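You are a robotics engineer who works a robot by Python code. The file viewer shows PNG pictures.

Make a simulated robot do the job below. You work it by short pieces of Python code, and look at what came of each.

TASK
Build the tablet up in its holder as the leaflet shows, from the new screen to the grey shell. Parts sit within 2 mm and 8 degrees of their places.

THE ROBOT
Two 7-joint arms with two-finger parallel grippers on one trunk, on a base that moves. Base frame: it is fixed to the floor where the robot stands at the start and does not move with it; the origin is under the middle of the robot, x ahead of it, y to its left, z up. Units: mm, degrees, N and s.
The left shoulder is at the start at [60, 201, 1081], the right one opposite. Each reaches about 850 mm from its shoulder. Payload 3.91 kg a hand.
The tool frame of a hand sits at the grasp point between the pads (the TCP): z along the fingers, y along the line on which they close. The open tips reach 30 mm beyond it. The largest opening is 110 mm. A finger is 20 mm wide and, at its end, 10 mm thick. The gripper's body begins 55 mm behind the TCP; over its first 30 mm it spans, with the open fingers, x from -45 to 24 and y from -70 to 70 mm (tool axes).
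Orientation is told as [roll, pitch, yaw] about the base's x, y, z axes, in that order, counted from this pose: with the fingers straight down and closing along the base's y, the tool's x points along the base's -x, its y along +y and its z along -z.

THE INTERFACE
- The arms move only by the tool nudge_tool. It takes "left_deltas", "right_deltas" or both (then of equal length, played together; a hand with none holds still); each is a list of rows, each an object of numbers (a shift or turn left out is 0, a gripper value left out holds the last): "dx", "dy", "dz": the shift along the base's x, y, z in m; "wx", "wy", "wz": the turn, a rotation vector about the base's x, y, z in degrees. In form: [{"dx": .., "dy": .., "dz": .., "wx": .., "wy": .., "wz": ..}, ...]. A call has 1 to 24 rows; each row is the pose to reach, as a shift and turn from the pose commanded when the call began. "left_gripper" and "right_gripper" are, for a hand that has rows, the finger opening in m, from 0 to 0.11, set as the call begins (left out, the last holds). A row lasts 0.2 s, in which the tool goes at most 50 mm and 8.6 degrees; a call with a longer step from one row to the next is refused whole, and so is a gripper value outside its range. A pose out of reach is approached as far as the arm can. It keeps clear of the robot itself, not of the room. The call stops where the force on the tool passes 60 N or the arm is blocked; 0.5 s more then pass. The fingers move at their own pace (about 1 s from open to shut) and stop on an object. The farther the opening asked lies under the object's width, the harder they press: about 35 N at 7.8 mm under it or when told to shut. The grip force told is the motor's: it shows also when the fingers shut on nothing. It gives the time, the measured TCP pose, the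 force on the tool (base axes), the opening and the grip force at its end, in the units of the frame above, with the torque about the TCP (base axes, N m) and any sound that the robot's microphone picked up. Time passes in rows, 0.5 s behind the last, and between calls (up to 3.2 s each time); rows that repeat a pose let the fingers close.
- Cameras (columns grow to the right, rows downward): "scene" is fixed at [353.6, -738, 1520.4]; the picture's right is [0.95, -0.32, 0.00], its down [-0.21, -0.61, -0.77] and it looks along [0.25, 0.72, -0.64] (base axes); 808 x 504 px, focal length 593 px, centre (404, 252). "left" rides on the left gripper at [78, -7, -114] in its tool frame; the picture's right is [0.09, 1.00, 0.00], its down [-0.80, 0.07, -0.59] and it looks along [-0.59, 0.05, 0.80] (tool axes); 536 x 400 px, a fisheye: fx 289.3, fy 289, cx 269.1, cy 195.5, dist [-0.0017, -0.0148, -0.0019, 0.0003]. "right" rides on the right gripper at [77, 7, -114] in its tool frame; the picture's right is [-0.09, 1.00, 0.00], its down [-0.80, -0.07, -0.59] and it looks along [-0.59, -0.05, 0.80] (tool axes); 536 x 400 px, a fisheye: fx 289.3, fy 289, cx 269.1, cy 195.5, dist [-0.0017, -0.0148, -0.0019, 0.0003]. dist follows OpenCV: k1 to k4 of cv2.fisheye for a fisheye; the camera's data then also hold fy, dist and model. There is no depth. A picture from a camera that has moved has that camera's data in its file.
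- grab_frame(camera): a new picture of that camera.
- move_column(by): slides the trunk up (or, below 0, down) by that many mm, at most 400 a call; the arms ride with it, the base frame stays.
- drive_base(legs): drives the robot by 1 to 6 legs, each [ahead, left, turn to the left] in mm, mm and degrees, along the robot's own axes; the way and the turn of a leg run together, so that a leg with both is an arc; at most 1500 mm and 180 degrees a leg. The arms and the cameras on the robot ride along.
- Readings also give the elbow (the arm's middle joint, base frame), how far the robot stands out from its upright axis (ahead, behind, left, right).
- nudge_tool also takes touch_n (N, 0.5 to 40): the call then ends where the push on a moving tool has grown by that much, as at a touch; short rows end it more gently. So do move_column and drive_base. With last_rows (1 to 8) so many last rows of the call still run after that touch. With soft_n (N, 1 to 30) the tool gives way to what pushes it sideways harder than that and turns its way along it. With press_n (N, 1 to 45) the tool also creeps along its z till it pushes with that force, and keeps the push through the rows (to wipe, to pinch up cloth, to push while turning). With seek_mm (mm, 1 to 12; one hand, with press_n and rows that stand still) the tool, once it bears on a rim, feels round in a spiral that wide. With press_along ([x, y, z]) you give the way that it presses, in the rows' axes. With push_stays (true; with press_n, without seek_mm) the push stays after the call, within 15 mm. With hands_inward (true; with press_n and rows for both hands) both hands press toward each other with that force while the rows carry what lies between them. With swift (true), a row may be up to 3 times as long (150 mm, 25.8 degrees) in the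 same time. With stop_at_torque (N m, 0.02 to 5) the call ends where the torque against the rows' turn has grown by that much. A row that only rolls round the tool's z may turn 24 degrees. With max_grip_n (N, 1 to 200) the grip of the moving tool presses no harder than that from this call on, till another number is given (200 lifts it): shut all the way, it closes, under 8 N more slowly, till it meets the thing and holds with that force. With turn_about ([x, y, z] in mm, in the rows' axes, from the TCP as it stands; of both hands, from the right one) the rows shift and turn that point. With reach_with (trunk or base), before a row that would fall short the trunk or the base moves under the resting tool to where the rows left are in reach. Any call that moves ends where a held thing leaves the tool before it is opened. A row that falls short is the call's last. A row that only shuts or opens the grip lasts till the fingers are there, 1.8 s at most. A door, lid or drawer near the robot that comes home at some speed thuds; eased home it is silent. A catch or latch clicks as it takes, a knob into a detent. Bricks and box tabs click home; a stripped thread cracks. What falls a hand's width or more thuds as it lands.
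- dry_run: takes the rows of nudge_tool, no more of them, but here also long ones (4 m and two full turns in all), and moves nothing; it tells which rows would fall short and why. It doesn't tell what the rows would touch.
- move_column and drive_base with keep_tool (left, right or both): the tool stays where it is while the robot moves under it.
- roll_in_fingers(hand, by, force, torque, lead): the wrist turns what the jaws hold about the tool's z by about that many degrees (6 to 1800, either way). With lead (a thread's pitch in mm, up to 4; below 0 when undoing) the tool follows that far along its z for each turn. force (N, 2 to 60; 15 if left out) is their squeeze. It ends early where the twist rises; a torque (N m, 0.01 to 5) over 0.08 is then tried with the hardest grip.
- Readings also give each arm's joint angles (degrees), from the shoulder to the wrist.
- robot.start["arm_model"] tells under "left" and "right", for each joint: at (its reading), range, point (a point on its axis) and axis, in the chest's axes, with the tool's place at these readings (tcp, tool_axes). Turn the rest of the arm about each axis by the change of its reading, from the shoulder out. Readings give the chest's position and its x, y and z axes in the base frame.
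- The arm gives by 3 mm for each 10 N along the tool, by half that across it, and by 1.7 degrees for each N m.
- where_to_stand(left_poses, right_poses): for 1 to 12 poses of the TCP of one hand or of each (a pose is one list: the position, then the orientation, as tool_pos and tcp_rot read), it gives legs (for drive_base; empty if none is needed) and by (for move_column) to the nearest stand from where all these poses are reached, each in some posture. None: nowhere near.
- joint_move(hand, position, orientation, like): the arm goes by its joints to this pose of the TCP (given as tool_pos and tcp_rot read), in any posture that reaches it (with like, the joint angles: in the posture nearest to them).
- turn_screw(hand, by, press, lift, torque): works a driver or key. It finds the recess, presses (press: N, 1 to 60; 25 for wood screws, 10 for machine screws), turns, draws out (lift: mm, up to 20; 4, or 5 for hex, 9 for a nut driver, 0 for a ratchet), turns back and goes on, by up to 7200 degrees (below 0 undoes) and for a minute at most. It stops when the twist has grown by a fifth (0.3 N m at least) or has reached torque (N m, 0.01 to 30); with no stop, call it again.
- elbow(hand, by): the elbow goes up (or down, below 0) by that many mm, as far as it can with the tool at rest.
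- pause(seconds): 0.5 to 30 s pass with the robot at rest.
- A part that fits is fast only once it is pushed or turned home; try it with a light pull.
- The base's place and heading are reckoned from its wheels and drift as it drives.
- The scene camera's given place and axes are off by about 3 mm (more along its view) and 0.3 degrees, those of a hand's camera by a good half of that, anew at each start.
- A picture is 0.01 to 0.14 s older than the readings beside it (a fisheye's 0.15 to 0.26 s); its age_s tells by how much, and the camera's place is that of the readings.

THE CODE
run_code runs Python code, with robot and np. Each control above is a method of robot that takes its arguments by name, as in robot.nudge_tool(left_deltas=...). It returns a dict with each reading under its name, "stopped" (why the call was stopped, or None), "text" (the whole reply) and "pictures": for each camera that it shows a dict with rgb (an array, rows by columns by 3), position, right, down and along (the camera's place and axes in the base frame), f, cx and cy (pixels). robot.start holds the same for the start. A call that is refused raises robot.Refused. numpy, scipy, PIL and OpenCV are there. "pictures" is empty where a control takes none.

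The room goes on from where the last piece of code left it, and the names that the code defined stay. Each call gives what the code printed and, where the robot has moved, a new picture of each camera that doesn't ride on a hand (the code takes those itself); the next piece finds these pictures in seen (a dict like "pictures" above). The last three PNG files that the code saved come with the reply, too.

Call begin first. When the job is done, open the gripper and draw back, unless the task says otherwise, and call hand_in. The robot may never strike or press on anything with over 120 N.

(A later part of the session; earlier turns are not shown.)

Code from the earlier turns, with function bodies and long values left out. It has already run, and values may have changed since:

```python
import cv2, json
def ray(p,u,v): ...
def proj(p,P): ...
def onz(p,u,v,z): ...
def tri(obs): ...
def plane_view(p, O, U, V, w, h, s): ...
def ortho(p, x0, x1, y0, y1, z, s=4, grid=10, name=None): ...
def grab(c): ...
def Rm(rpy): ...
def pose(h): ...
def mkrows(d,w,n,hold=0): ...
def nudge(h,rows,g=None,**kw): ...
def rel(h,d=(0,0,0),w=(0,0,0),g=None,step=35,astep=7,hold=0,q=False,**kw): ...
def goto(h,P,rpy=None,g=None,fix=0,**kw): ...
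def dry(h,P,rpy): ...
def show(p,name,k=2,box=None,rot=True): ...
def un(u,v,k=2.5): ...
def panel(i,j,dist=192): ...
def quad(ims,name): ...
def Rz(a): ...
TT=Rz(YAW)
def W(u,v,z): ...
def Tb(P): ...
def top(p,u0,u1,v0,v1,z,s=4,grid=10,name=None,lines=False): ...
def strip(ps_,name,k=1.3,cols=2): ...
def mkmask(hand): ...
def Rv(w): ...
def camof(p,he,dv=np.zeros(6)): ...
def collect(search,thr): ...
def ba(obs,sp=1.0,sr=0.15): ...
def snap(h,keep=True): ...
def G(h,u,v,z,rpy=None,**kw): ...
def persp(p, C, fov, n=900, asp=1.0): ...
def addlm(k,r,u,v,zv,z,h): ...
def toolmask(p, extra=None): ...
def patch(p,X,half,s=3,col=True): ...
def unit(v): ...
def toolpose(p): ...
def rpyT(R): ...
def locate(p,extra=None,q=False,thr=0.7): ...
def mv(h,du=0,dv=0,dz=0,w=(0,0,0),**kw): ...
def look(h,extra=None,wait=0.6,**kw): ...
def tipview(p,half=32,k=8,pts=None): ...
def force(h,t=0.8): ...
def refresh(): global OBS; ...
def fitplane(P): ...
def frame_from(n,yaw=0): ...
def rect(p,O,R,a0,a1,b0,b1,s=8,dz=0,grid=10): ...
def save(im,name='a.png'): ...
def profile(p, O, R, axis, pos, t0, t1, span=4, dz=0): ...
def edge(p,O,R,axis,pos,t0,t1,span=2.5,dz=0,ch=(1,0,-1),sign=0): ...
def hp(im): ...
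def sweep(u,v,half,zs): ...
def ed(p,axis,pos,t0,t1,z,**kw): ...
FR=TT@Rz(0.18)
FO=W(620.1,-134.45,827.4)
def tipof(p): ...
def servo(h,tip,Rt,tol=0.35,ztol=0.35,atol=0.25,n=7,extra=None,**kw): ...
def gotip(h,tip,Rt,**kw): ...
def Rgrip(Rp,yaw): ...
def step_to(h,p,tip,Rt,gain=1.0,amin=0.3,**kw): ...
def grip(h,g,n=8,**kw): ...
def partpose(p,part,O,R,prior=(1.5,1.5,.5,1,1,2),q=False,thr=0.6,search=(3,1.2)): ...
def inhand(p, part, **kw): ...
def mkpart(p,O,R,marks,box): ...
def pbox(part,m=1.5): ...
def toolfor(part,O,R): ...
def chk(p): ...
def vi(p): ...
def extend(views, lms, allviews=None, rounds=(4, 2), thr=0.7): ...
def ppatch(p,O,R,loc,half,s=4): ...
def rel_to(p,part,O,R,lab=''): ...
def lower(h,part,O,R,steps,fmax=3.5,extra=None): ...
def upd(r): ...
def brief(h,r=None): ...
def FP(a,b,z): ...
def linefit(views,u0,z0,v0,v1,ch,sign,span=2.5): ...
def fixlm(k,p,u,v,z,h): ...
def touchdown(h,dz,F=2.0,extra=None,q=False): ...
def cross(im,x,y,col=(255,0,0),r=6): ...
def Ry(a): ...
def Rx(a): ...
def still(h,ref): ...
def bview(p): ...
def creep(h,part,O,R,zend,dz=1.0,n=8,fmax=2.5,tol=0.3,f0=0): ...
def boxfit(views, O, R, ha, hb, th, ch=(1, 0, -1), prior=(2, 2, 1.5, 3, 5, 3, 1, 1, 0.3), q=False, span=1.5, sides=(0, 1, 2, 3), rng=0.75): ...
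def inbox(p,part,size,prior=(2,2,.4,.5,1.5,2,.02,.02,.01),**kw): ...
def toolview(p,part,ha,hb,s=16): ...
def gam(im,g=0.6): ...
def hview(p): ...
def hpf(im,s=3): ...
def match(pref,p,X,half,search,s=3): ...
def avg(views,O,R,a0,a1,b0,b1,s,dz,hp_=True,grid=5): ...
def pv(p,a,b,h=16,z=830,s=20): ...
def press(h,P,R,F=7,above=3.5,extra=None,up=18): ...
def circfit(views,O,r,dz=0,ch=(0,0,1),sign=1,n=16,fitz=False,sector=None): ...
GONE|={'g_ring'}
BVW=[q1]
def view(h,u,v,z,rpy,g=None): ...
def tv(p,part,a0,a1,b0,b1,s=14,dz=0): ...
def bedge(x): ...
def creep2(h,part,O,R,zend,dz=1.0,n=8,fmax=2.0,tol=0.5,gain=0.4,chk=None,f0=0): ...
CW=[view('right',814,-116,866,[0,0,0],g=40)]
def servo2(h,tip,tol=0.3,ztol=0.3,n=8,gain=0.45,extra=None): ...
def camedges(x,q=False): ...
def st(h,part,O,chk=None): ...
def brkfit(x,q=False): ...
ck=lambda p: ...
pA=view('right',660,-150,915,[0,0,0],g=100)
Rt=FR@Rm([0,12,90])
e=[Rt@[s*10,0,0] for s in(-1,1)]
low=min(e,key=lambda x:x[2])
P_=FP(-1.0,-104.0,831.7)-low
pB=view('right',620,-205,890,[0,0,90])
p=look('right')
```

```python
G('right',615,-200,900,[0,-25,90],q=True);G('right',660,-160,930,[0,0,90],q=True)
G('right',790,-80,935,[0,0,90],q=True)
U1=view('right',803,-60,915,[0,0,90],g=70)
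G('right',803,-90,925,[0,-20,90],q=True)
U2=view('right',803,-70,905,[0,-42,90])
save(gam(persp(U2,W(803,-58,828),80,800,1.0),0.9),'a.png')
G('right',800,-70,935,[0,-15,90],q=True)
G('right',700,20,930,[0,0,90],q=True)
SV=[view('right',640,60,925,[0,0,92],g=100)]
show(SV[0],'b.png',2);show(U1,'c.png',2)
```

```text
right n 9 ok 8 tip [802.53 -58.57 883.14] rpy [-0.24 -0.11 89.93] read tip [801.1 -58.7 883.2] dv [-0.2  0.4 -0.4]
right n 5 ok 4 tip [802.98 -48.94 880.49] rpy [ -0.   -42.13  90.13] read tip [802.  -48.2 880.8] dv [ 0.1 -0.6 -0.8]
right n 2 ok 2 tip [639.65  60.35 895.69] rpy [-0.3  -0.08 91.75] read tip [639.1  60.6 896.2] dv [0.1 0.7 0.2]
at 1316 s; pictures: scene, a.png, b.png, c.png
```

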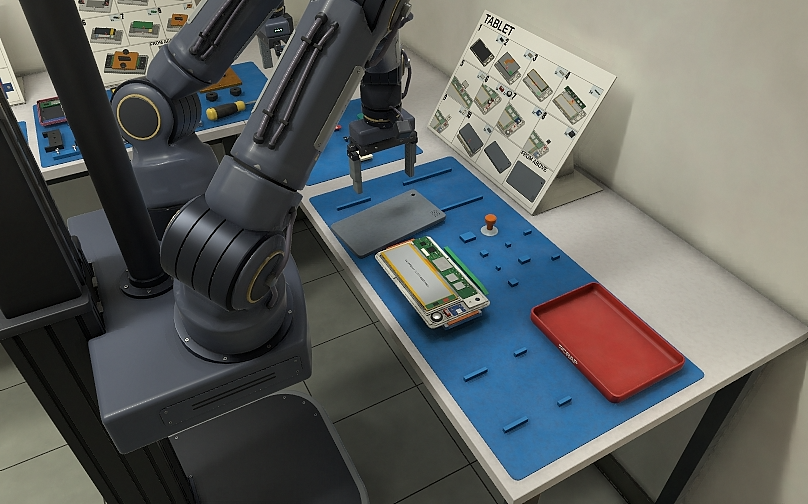

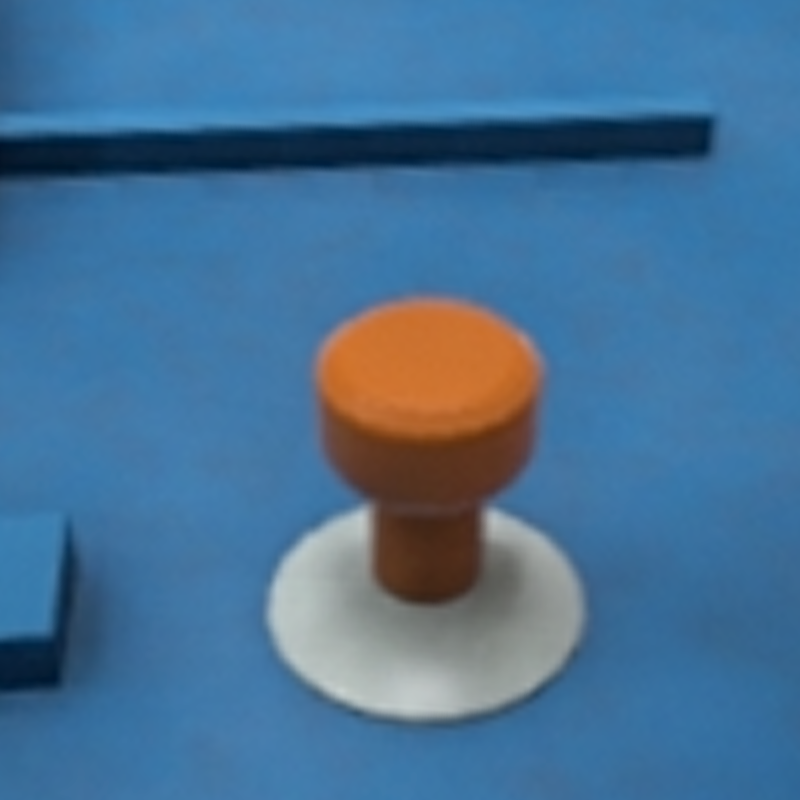

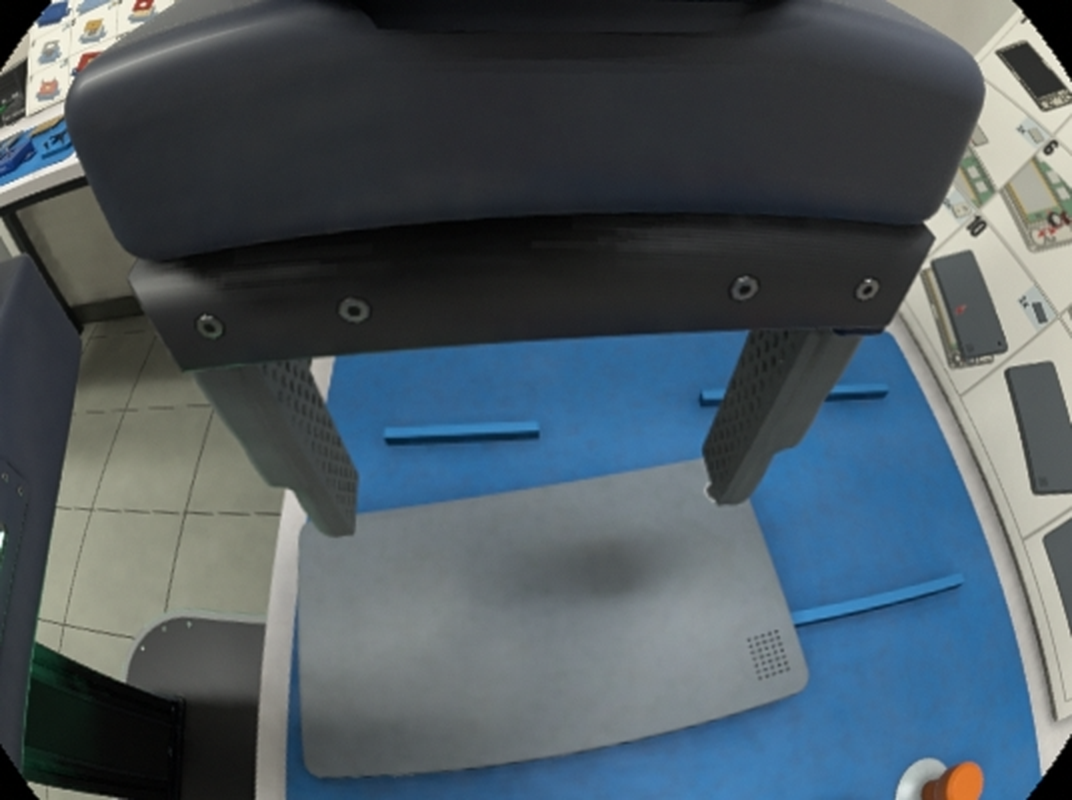

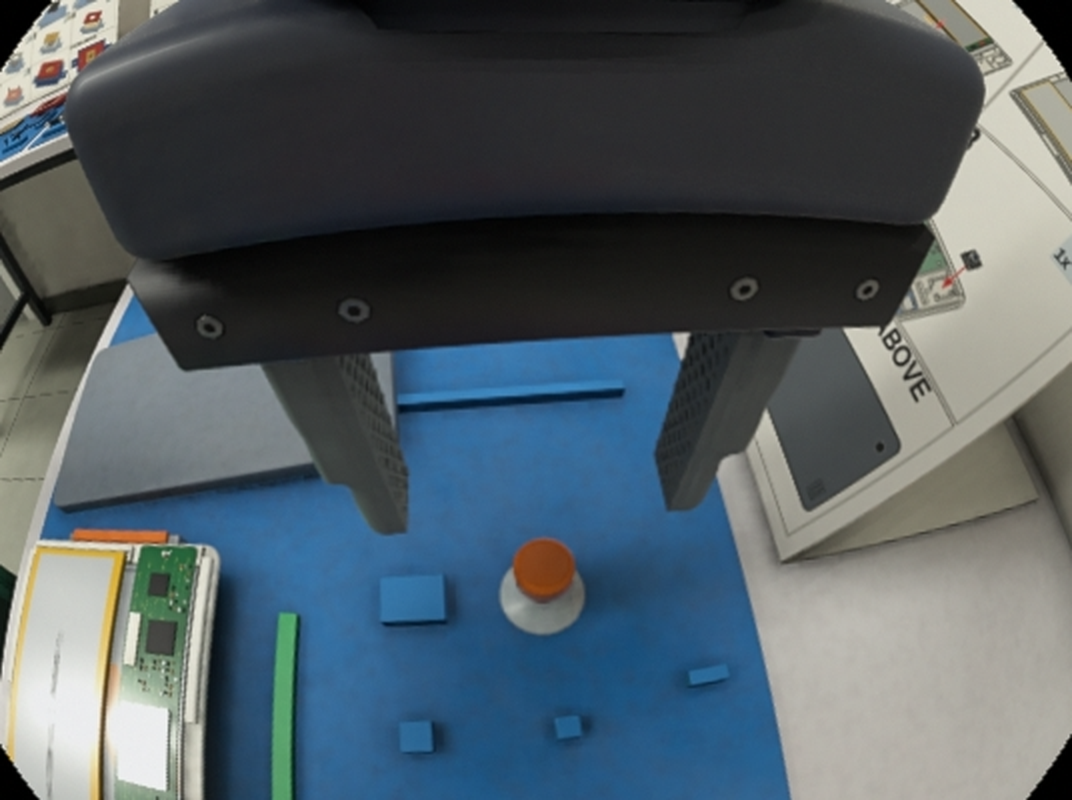

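```python
SV.append(view('right',660,20,960,[0,0,92]))
SV.append(view('right',690,70,915,[0,0,92]))
save(np.hstack([top(x,520,770,-40,130,817.3,s=3.6,grid=20) for x in (SV[0],SV[1])]),'a.png')
ims=[]
for x in (U1,U2,CW[0],BVW[4]):
    ims.append(np.vstack([top(x,775,835,-88,-28,z,s=5,grid=10) for z in (802.3,838)]))
save(np.hstack(ims),'b.png')
```

```text
right n 8 ok 8 tip [662.43  21.53 929.96] rpy [ 0.29 -0.28 92.29] read tip [661.5  21.8 928.8] dv [-1.2 -0.4 -0.3]
right n 4 ok 4 tip [689.93  68.85 885.31] rpy [ 0.03  0.14 91.71] read tip [689.9  69.  886.1] dv [-0.7  1.  -0.5]
at 1319 s; pictures: scene, a.png, b.png
```

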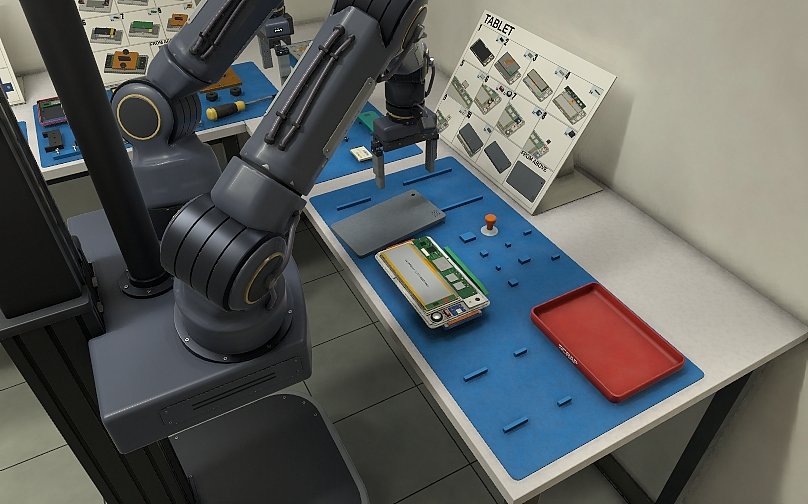

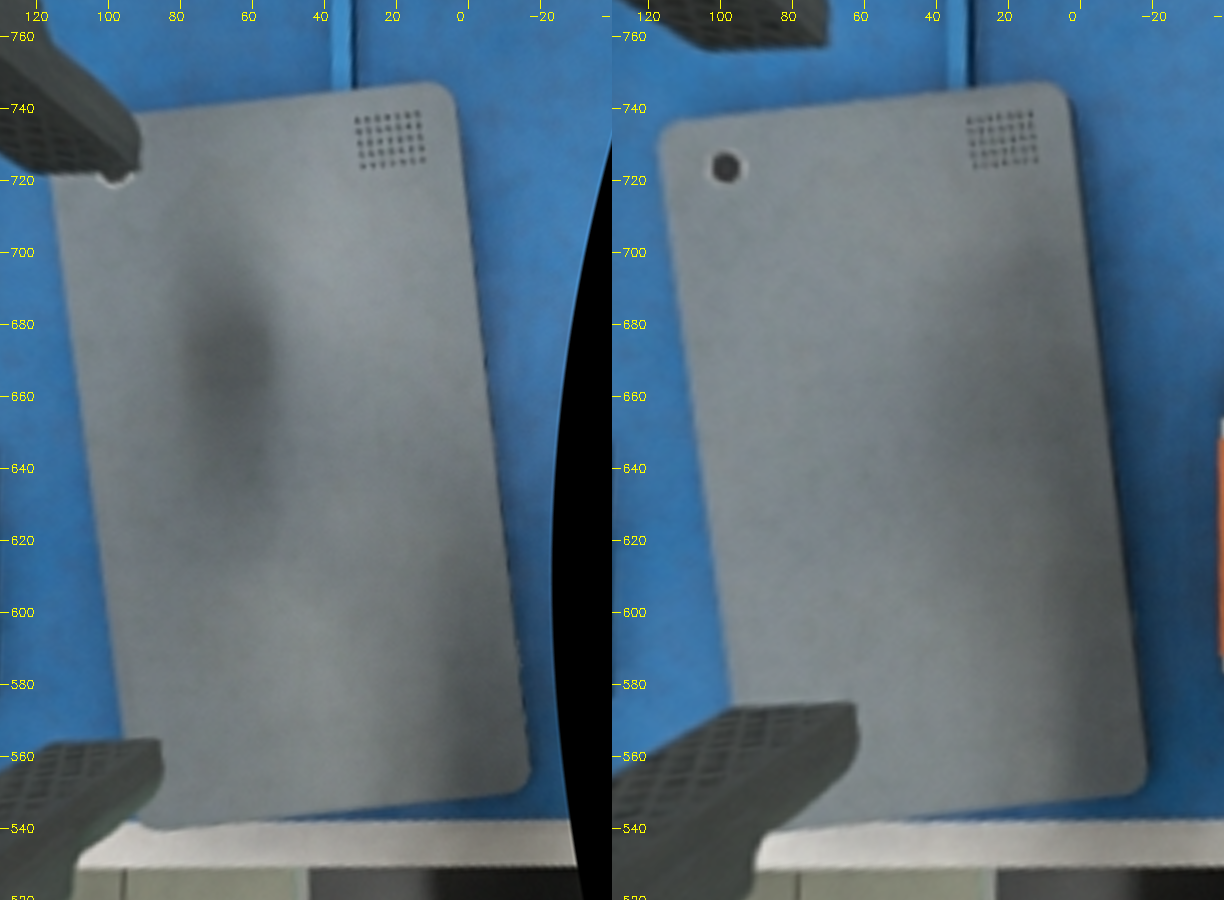

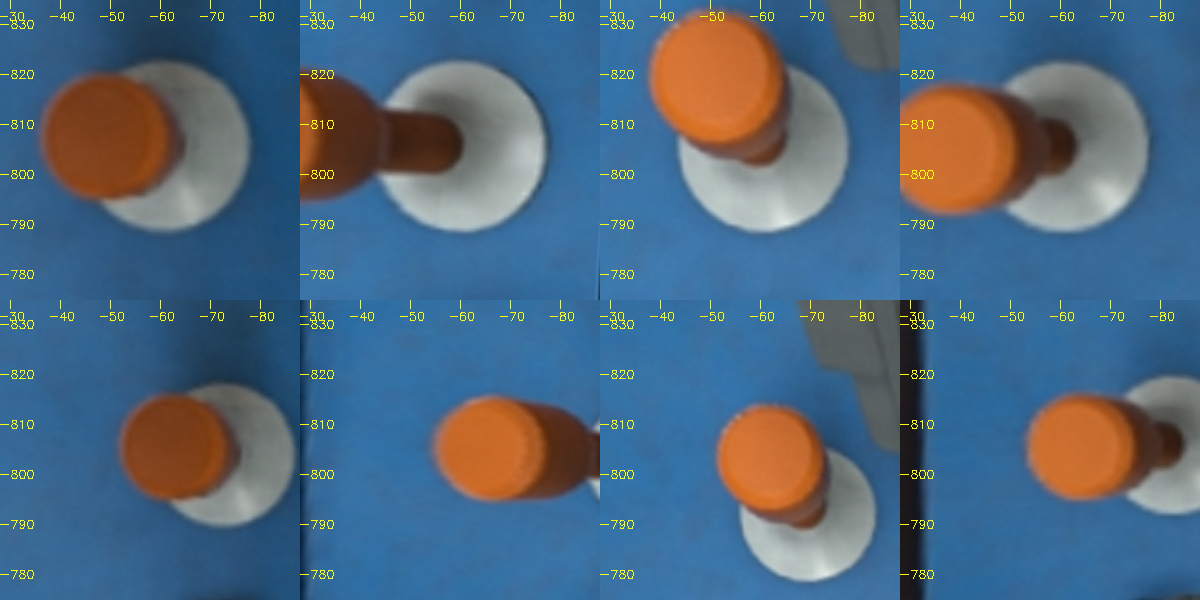

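```python
Osh,Rsh,ha,hb,th=boxfit(SV,W(643,49.5,817.3),TT@Rz(96.2),57.3,100,1.0,ch=(1,0,0),prior=(2,2,1.0,.3,.3,3,2,2,.01),span=3,rng=0.7)
for x in SV: boxfit([x],Osh,Rsh,ha,hb,1.0,ch=(1,0,0),prior=(2,2,.01,.01,.01,3,1,1,.01),rng=0.7)
Hs=circfit(SV[1:],W(723.3,98.5,Osh[2]),4.2,ch=(1,1,1),sign=1);print('hole local',Rsh.T@(Hs-Osh))
save(np.vstack([gam(rect(x,FO,FR,-64,64,-125,100,5,dz=828-827.4),0.85) for x in (pA,pB)]),'a.png')
```

```text
box [641.54  50.63 812.73] [-2.35  1.13 96.12] size [115.84 202.44   1.  ] n 43 mad 0.14
  box [641.52  50.62 812.73] [-2.35  1.13 96.17] size [115.35 202.2    1.  ] n 14 mad 0.08
  box [641.24  50.61 812.71] [-2.35  1.13 96.19] size [116.17 203.13   1.  ] n 14 mad 0.05
  box [641.68  50.64 812.73] [-2.35  1.13 96.1 ] size [115.88 202.24   1.  ] n 15 mad 0.11
  circle [723.94  99.98 812.73] dia 8.21 n 32 mad 0.17
hole local [ 40.27911535 -87.14922832  -2.77870954]
at 1319 s; pictures: a.png
```

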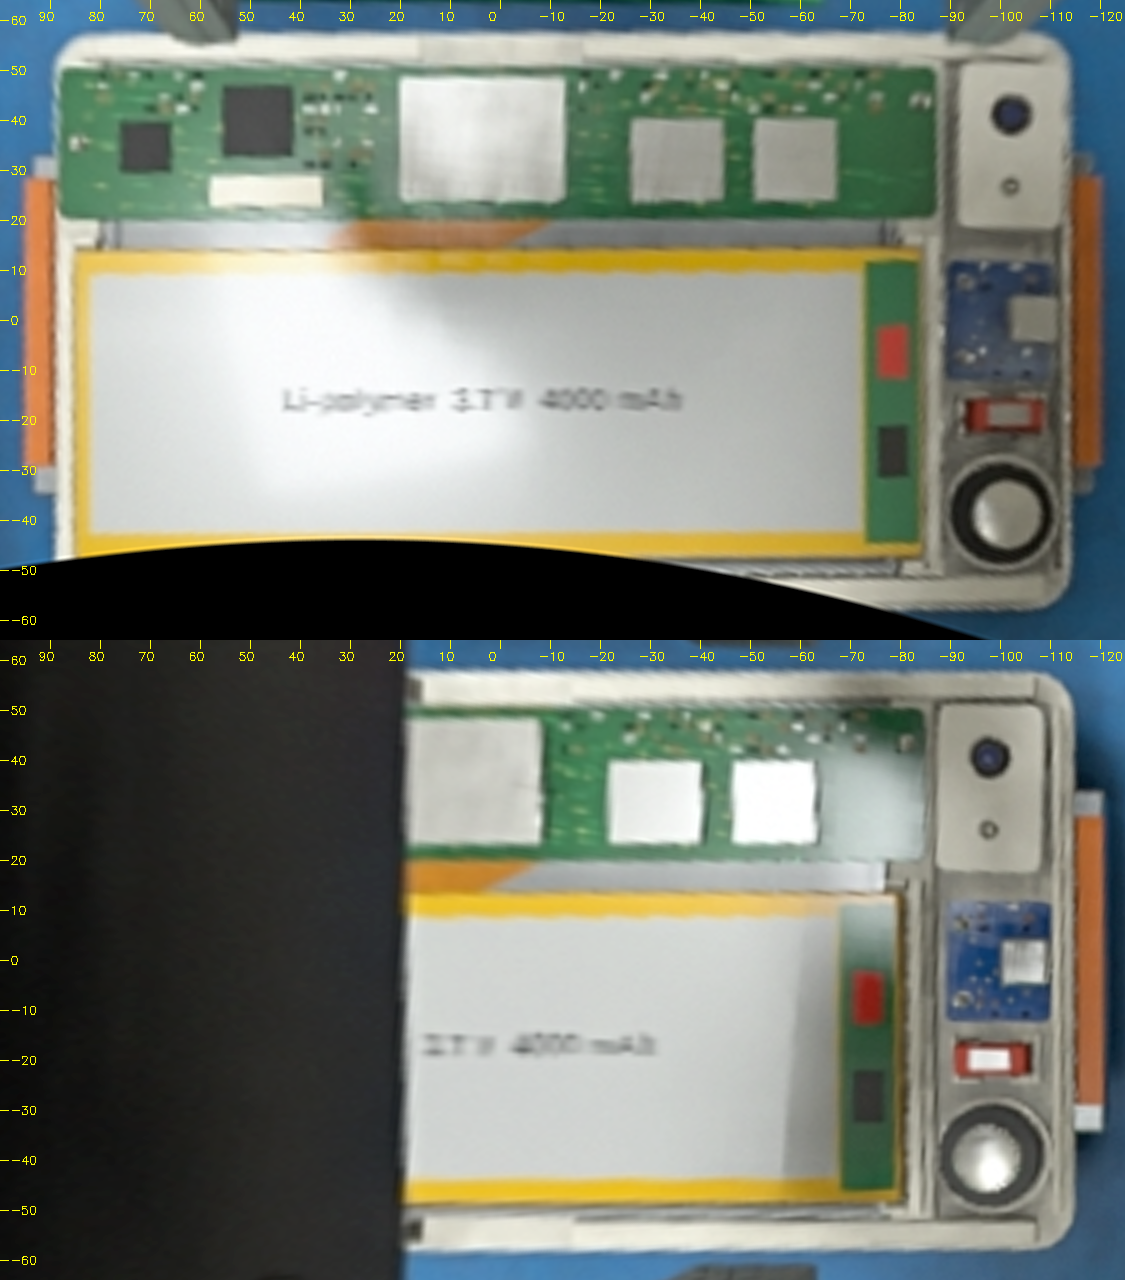

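```python
G('right',650,30,930,[0,-20,92],q=True)
SO1=view('right',645,45,900,[0,-45,92])
save(gam(persp(SO1,W(645,10,808),250,1400,0.45),0.9),'a.png')
G('right',650,40,930,[0,-15,92],q=True)
G('right',650,50,940,[0,0,45],q=True)
SO2=view('right',640,50,930,[0,0,5])
SO3=view('right',590,50,900,[0,0,5])
show(SO3,'b.png',2)
```

```text
right n 2 ok 2 tip [644.07  66.67 878.82] rpy [  0.62 -45.17  91.68] read tip [644.5  67.7 879.2] dv [-0.1 -0.5  0.1]
right n 6 ok 6 tip [639.8   52.13 900.24] rpy [-0.28  0.04  4.95] read tip [639.9  50.7 900.1] dv [-0.9 -0.6 -1. ]
locate: too few 0
at 1330 s; pictures: scene, a.png, b.png
```

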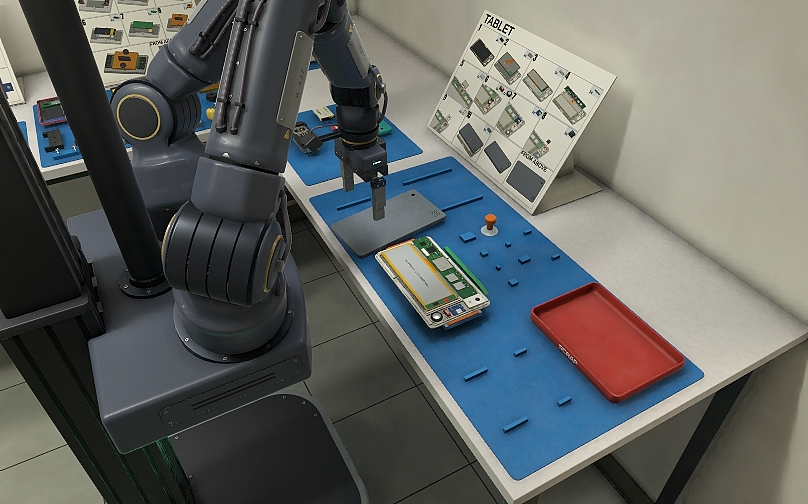

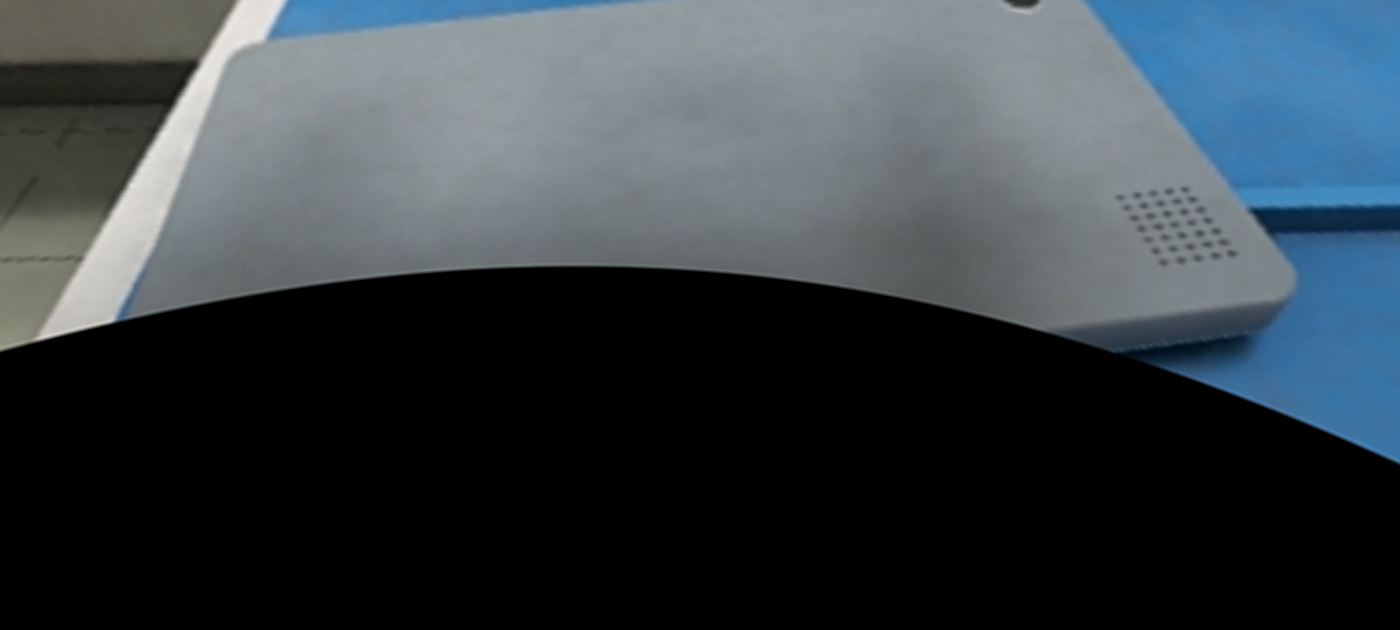

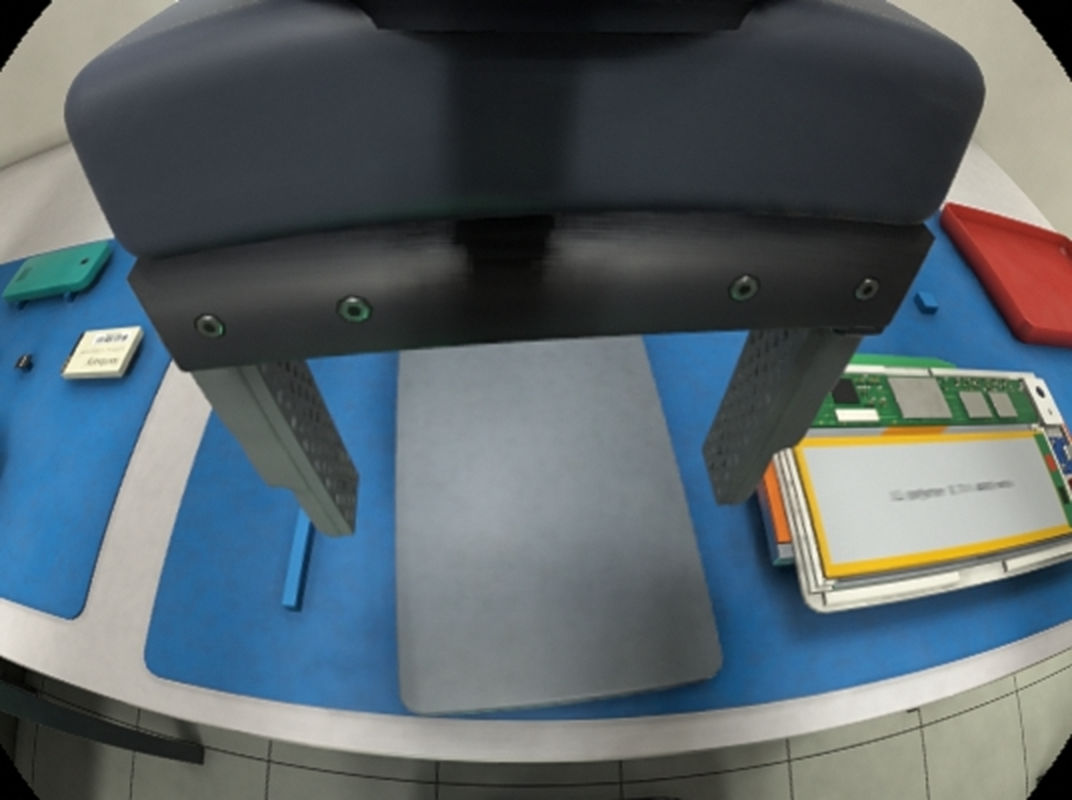

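```python
G('right',630,30,930,[0,0,45],q=True);G('right',645,0,930,[0,0,92],q=True)
G('right',645,-10,925,[0,-22,92],q=True)
SO4=view('right',645,-15,895,[0,-45,92])
save(gam(persp(SO4,W(645,0,808),250,1400,0.4),0.9),'a.png')
G('right',645,-10,930,[0,-15,92],q=True)
allS=SV+[SO1,SO2,SO3,SO4]
```

```text
locate: too few 0
at 1339 s; pictures: scene, a.png
```

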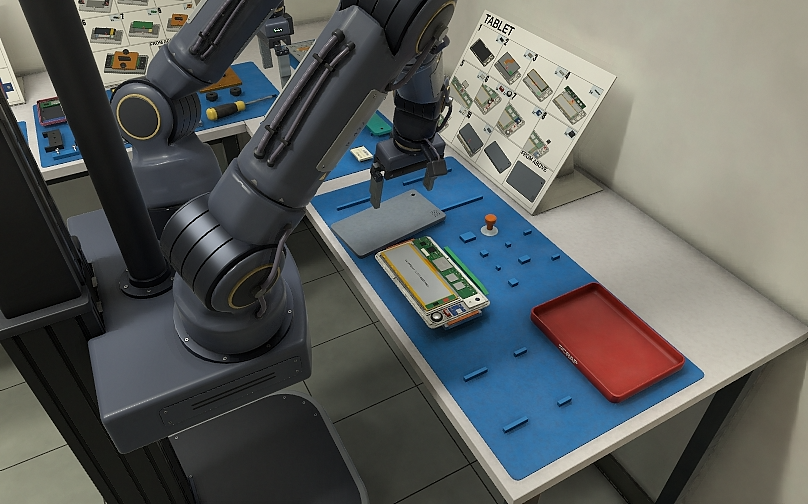

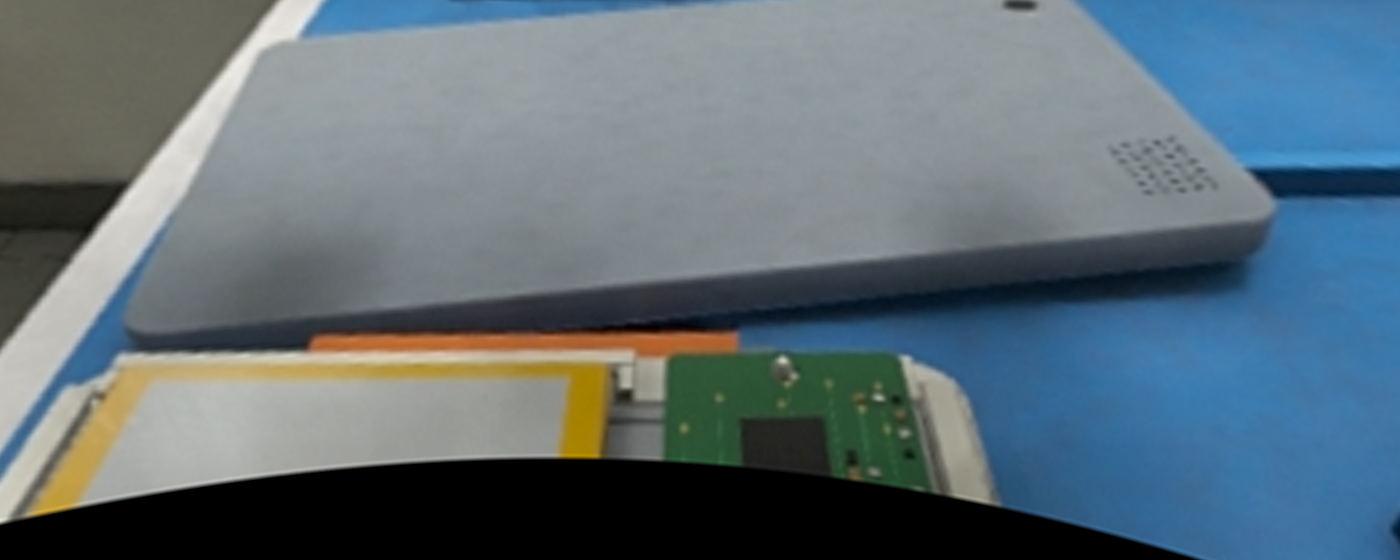

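```python
for vs_ in (allS,SV+[SO2],SV+[SO1,SO4]):
    O_,R_,ha,hb,th=boxfit(vs_,Osh,Rsh,57.5,101.5,8.0,ch=(1,0,0),prior=(2,2,3,3,3,3,2,2,1.0),span=2.5,rng=0.75)
    for nm,loc in (('hole',[40,-87,0]),('grille',[-38,-87,0]),('nl',[57,101,0]),('nr',[-57,101,0])): print('   ',nm,Tb(O_+R_@loc).round(1),end='')
    print()
O_,R_,ha,hb,th=boxfit(allS,O_,R_,57.5,101.5,8.0,ch=(1,0,0),prior=(2,2,3,3,3,3,2,2,1.0),span=2.0,rng=0.75)
Osh,Rsh=O_,R_
ims=[gam(rect(x,Osh,Rsh,-65,65,-110,110,3,grid=20),0.9) for x in (SV[0],SV[1],SO2,SO3)]
for im in ims:
    cv2.rectangle(im,(int((110-hb)*3),int((65-ha)*3)),(int((110+hb)*3),int((65+ha)*3)),(255,0,0),1)
save(np.vstack([np.hstack(ims[:2]),np.hstack(ims[2:])]),'a.png')
```

```text
box [641.93  50.57 814.46] [-2.67  0.91 95.93] size [114.1  200.13  10.17] n 88 mad 0.35
    hole [724.2  99.4 817.9]    grille [732.3  21.8 819.1]    nl [535.7  96.8 808.9]    nr [547.5 -16.6 810.7]
  box [641.52  50.53 813.85] [-2.51  1.28 96.09] size [114.86 201.55   5.14] n 52 mad 0.15
    hole [723.7  99.6 816.8]    grille [732.   22.1 818.5]    nl [535.2  96.4 808.1]    nr [547.2 -16.9 810.7]
  box [641.62  50.4  814.89] [-2.82  1.05 95.8 ] size [113.79 200.25  10.79] n 71 mad 0.48
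    hole [724.   99.  818.4]    grille [731.9  21.5 819.9]    nl [535.5  96.8 808.9]    nr [547.  -16.6 811. ]
  box [641.81  50.47 815.14] [-2.41  1.08 95.99] size [113.82 200.14  10.86] n 87 mad 0.47
at 1339 s; pictures: a.png
```

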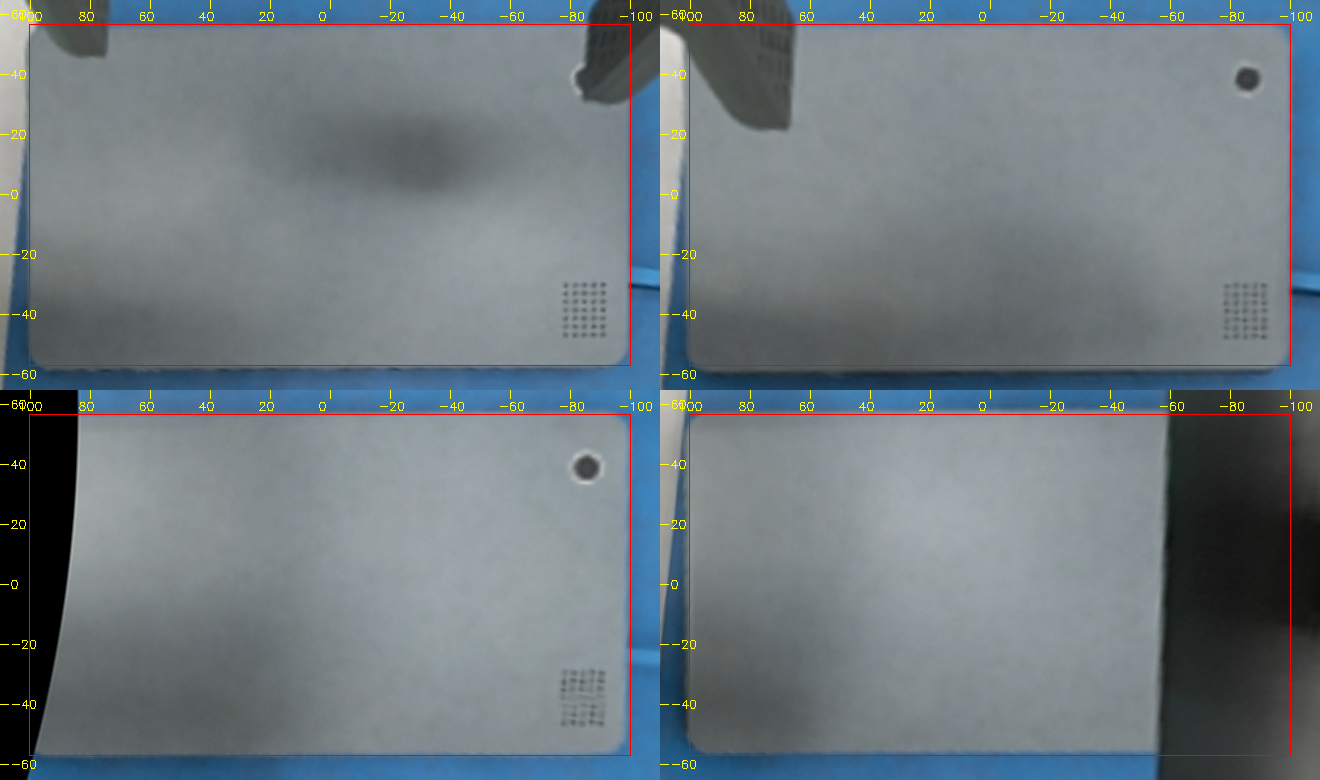

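```python
Rsh=TT@Rz(96.1)@Ry(0.15)@Rx(-2.3);Osh=W(641.5,50.5,813.8)
for x in SV+[SO2,SO3]: boxfit([x],Osh,Rsh,57.5,101.2,1.0,ch=(1,0,0),prior=(2,2,.01,.01,.01,3,1,1,.01),rng=0.7,span=2)
Osh,Rsh,ha,hb,th=boxfit(SV+[SO2],Osh,Rsh,57.5,101.2,1.0,ch=(1,0,0),prior=(2,2,.01,.01,.01,3,1,1,.01),rng=0.7,span=2)
Hs=circfit([SV[1],SV[2],SO2],Osh+Rsh@[39.5,-86.5,0],4.2,ch=(1,1,1),sign=1,fitz=True);print('hole local',Rsh.T@(Hs-Osh))
G('right',640,-80,935,[0,0,45],q=True)
FW=[view('right',640,-147,935,[0,0,0],g=110)]
FW.append(view('right',625,-60,900,[0,0,0]))
FW.append(view('right',625,-235,900,[0,0,0]))
for x in FW+[pA,pB]: boxfit([x],FP(0,-12.8,828),FR,57.3,101.5,0.5,ch=(1,0,0),prior=(2,2,.01,.01,.01,3,1,1,.01),rng=0.75,span=2)
print(Tb(FP(0,-12.8,828)))
save(np.hstack([gam(rect(FW[1],FO,FR,-64,64,50,100,7,dz=828-827.4),0.85),gam(rect(FW[2],FO,FR,-64,64,-125,-75,7,dz=828-827.4),0.85)]),'a.png')
```

```text
box [641.57  50.06 813.8 ] [-2.3   0.16 96.23] size [114.25 201.41   1.  ] n 14 mad 0.06
  box [641.23  49.93 813.79] [-2.3   0.16 96.3 ] size [114.85 202.47   1.  ] n 14 mad 0.04
  box [641.83  50.07 813.81] [-2.3   0.15 96.19] size [114.73 201.44   1.  ] n 15 mad 0.08
  box [641.52  50.29 813.8 ] [-2.3   0.16 96.25] size [114.79 202.4    1.  ] n 8 mad 0.06
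  box [642.17  51.29 813.83] [-2.3   0.16 96.27] size [114.73 202.04   1.  ] n 9 mad 0.04
  box [641.59  50.09 813.8 ] [-2.3   0.16 96.19] size [114.68 201.74   1.  ] n 51 mad 0.16
  circle [723.4   98.39 817.15] dia 7.99 n 48 mad 0.11
hole local [ 39.18667221 -86.6123512   -0.01652015]
right n 20 ok 19 tip [ 639.49 -146.98  906.25] rpy [-0.17 -0.16  0.09] read tip [ 640.6 -148.2  906.2] dv [-0.8  0.6 -0.4]
right n 14 ok 12 tip [623.8  -60.   869.93] rpy [-0.06  0.37  0.03] read tip [624.2 -60.9 869.8] dv [-0.4 -0.4 -1.4]
right n 19 ok 18 tip [ 623.69 -234.42  867.77] rpy [-0.28 -0.12 -0.4 ] read tip [ 624.1 -235.5  867.3] dv [-1.   0.   0.3]
  box [ 619.8  -146.96  828.  ] [0.   0.   0.23] size [115.5  203.02   0.5 ] n 15 mad 0.04
  box [ 619.65 -147.5   828.  ] [-0.   -0.    0.07] size [115.7  204.74   0.5 ] n 14 mad 0.04
  box [ 619.78 -146.23  828.  ] [-0.    0.    0.22] size [115.78 205.06   0.5 ] n 15 mad 0.07
  box [ 619.67 -147.09  828.  ] [ 0.   -0.    0.33] size [115.53 202.99   0.5 ] n 11 mad 0.05
  box [ 619.95 -147.46  828.  ] [-0.   -0.    0.21] size [115.63 203.1    0.5 ] n 7 mad 0.21
[ 620.14021232 -147.24993683  828.        ]
at 1347 s; pictures: scene, a.png
```

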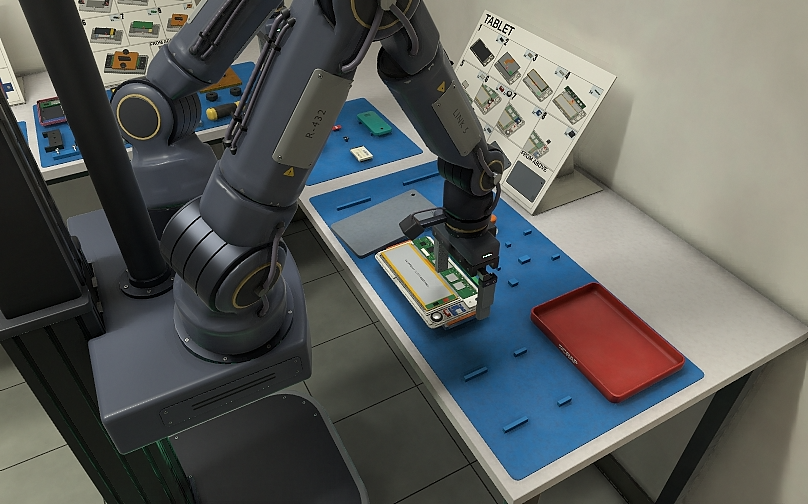

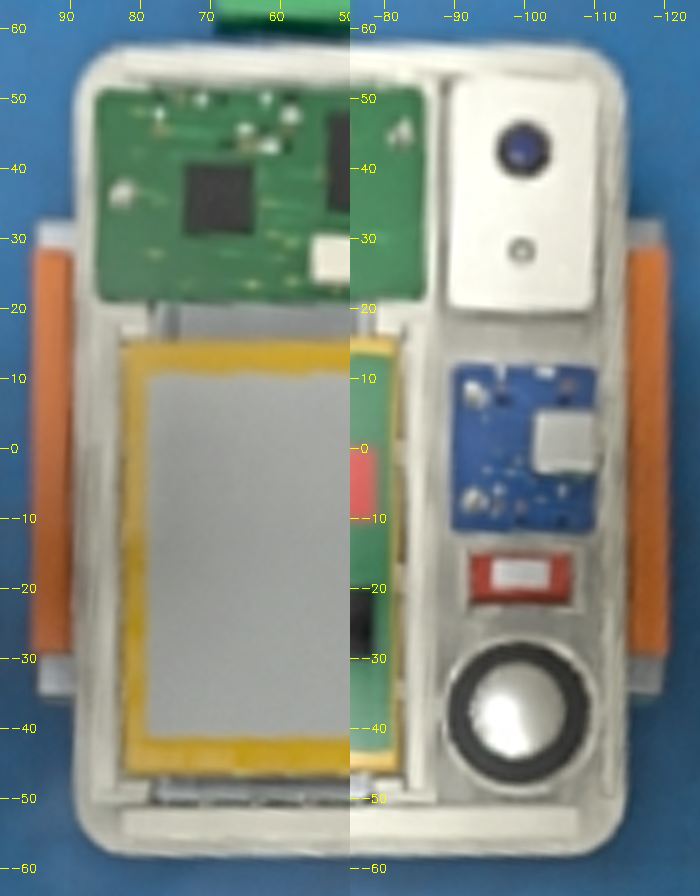

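```python
G('right',680,-170,930,[0,0,45],q=True,g=40)
G('right',790,-80,925,[0,0,90],q=True)
CUP=W(805.6,-60.7,801.9)
Rg9=Rgrip(TT,90)
gotip('right',CUP+[0,0,55],Rg9,step=15)
p=servo('right',CUP+TT@[-0.25,0,42],Rg9,tol=0.6,ztol=1,atol=0.3,n=5,step=3,touch_n=4)
print(p['names'])
show(p,'a.png',3,(130,20,410,205))
save(top(p,775,835,-88,-28,834,s=10,grid=5),'b.png')
```

```text
servo n 8 err [ -0.52   1.71 -14.  ] [0.14 0.15 0.33]
  servo n 8 err [-0.4  -0.89  1.99] [0.03 0.33 0.1 ]
  servo n 8 err [-0.88 -0.29  0.14] [-0.07  0.18  0.06]
  servo n 8 err [-0.25  0.88 -0.31] [-0.03  0.25  0.05]
  servo n 8 err [-0.24  0.87 -0.32] [-0.03  0.26  0.05]
['b1', 'b4', 'n1', 'f_c1', 'f_c2', 'f_cn', 'f_b1', 'spL']
at 1359 s; pictures: scene, a.png, b.png
```

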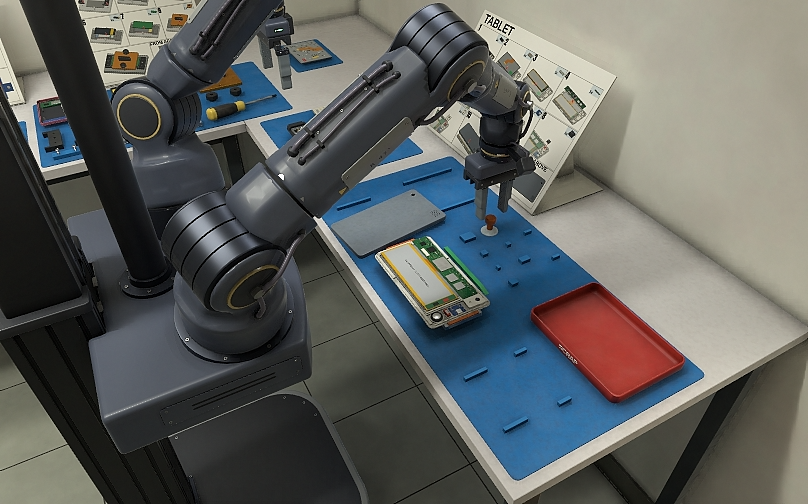

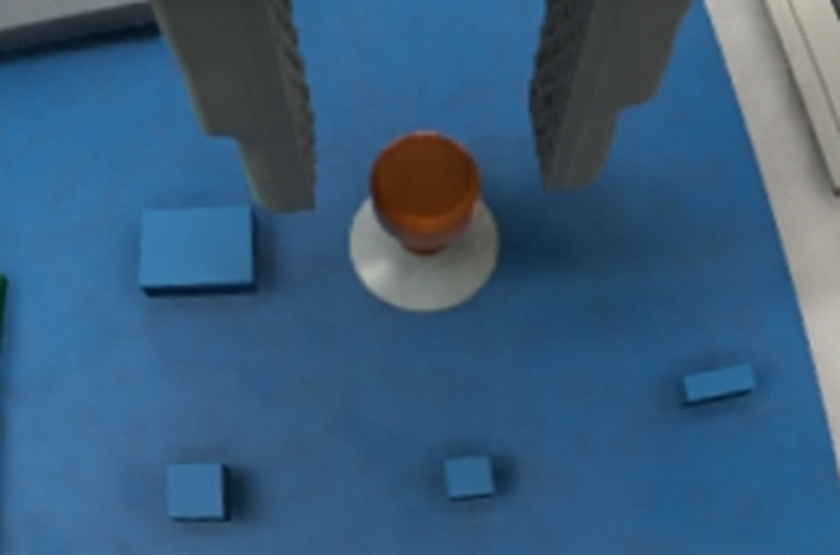

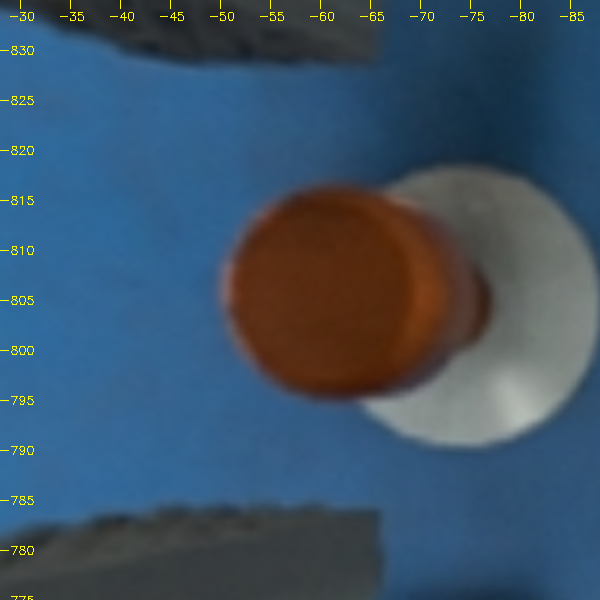

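```python
mv('right',0,0.5,-27,step=3,touch_n=4)
p=servo2('right',CUP+TT@[-0.25,0,13],tol=np.array([0.5,0.7]),ztol=0.8,n=6)
grip('right',0,n=10,max_grip_n=35)
force('right');pcup=look('right',wait=0)
GONE.add('i_cup')
cup=mkpart(pcup,CUP,TT,[((0,-10,0),(4,4))],(17,17,1));print(cup['o'].round(2))
r=mv('right',0,0,8,step=1,touch_n=8);force('right')
p1=look('right',pbox(cup))
save(np.hstack([gam(tv(x,cup,-25,25,-25,25,s=10),0.9) for x in (pcup,p1)]),'a.png')
```

```text
servo2 n 8 [-1.47 -0.58 -1.76]
  servo2 n 8 [-0.59  0.27 -1.25]
  servo2 n 8 [ 0.25  0.17 -0.81]
  servo2 n 8 [ 0.28  0.17 -0.77]
right F [-0.2 -0.5  1. ] open 20.6 grip 34.7 stop 
   F(table) [ 0.3 -1.2 -0.4] T [ 0.02 -0.01 -0.04] open 20.6 grip 35.0
right n 9 ok 6 tip [805.16 -59.94 815.86] rpy [-0.23 -0.06 89.92] read tip [805.3 -60.3 814.6] dv [0.5 0.9 0.2]
[ 0.77 -0.38 43.96]
   F(table) [ 0.5 -0.1 -0.8] T [ 0.02 -0.03 -0.01] open 20.6 grip 35.4
right n 9 ok 7 tip [805.12 -60.93 824.01] rpy [-0.17 -0.06 89.96] read tip [804.5 -61.6 824.2] dv [-0.2 -0.9  1.8]
at 1372 s; pictures: scene, a.png
```

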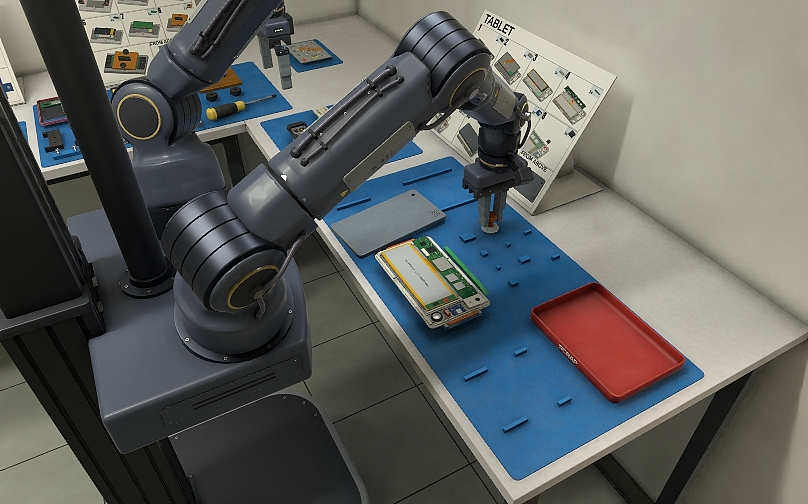

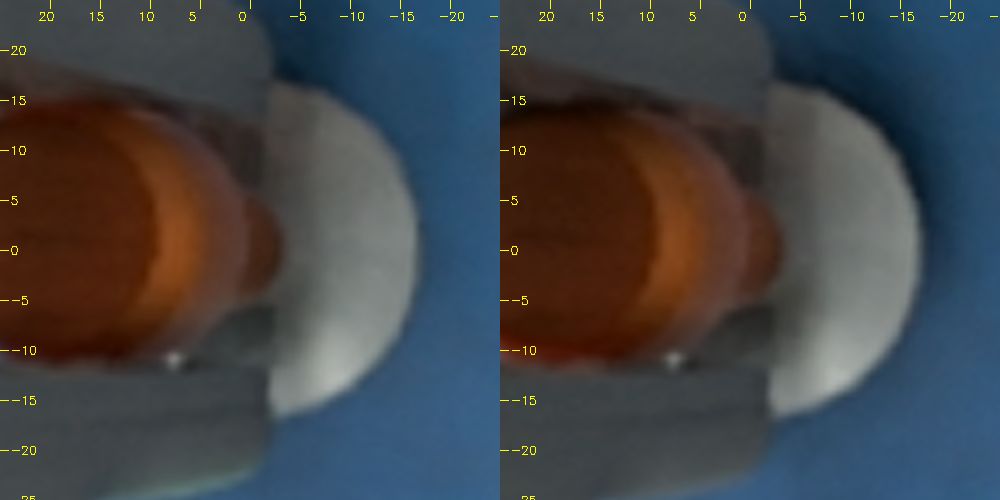

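```python
mv('right',0,0,45,step=10)
Rc_=Rsh@Rz(-90)   # cup frame on the shell (hand yaw 96)
tip,Rt=toolfor(cup,Osh,Rc_)
print(Tb(tip),rpyT(Rt))
gotip('right',tip+[0,0,45],Rt,step=20)
gotip('right',tip+[0,0,15],Rt,step=8)
p=look('right',pbox(cup));print(p['names'])
show(p,'a.png',2)
save(gam(rect(p,Osh,Rsh,-75,75,-120,120,4,grid=20),0.9),'b.png')
```

```text
[640.5081043   50.78161448 827.7284483 ] [-2.53232588  0.09612663 96.10603793]
right n 2 ok 2 tip [638.03  53.07 842.87] rpy [-2.58 -0.02 95.94] read tip [637.3  51.9 842.4] dv [-0.5  0.2  0.2]
['hole', 'grille']
at 1378 s; pictures: scene, a.png, b.png
```

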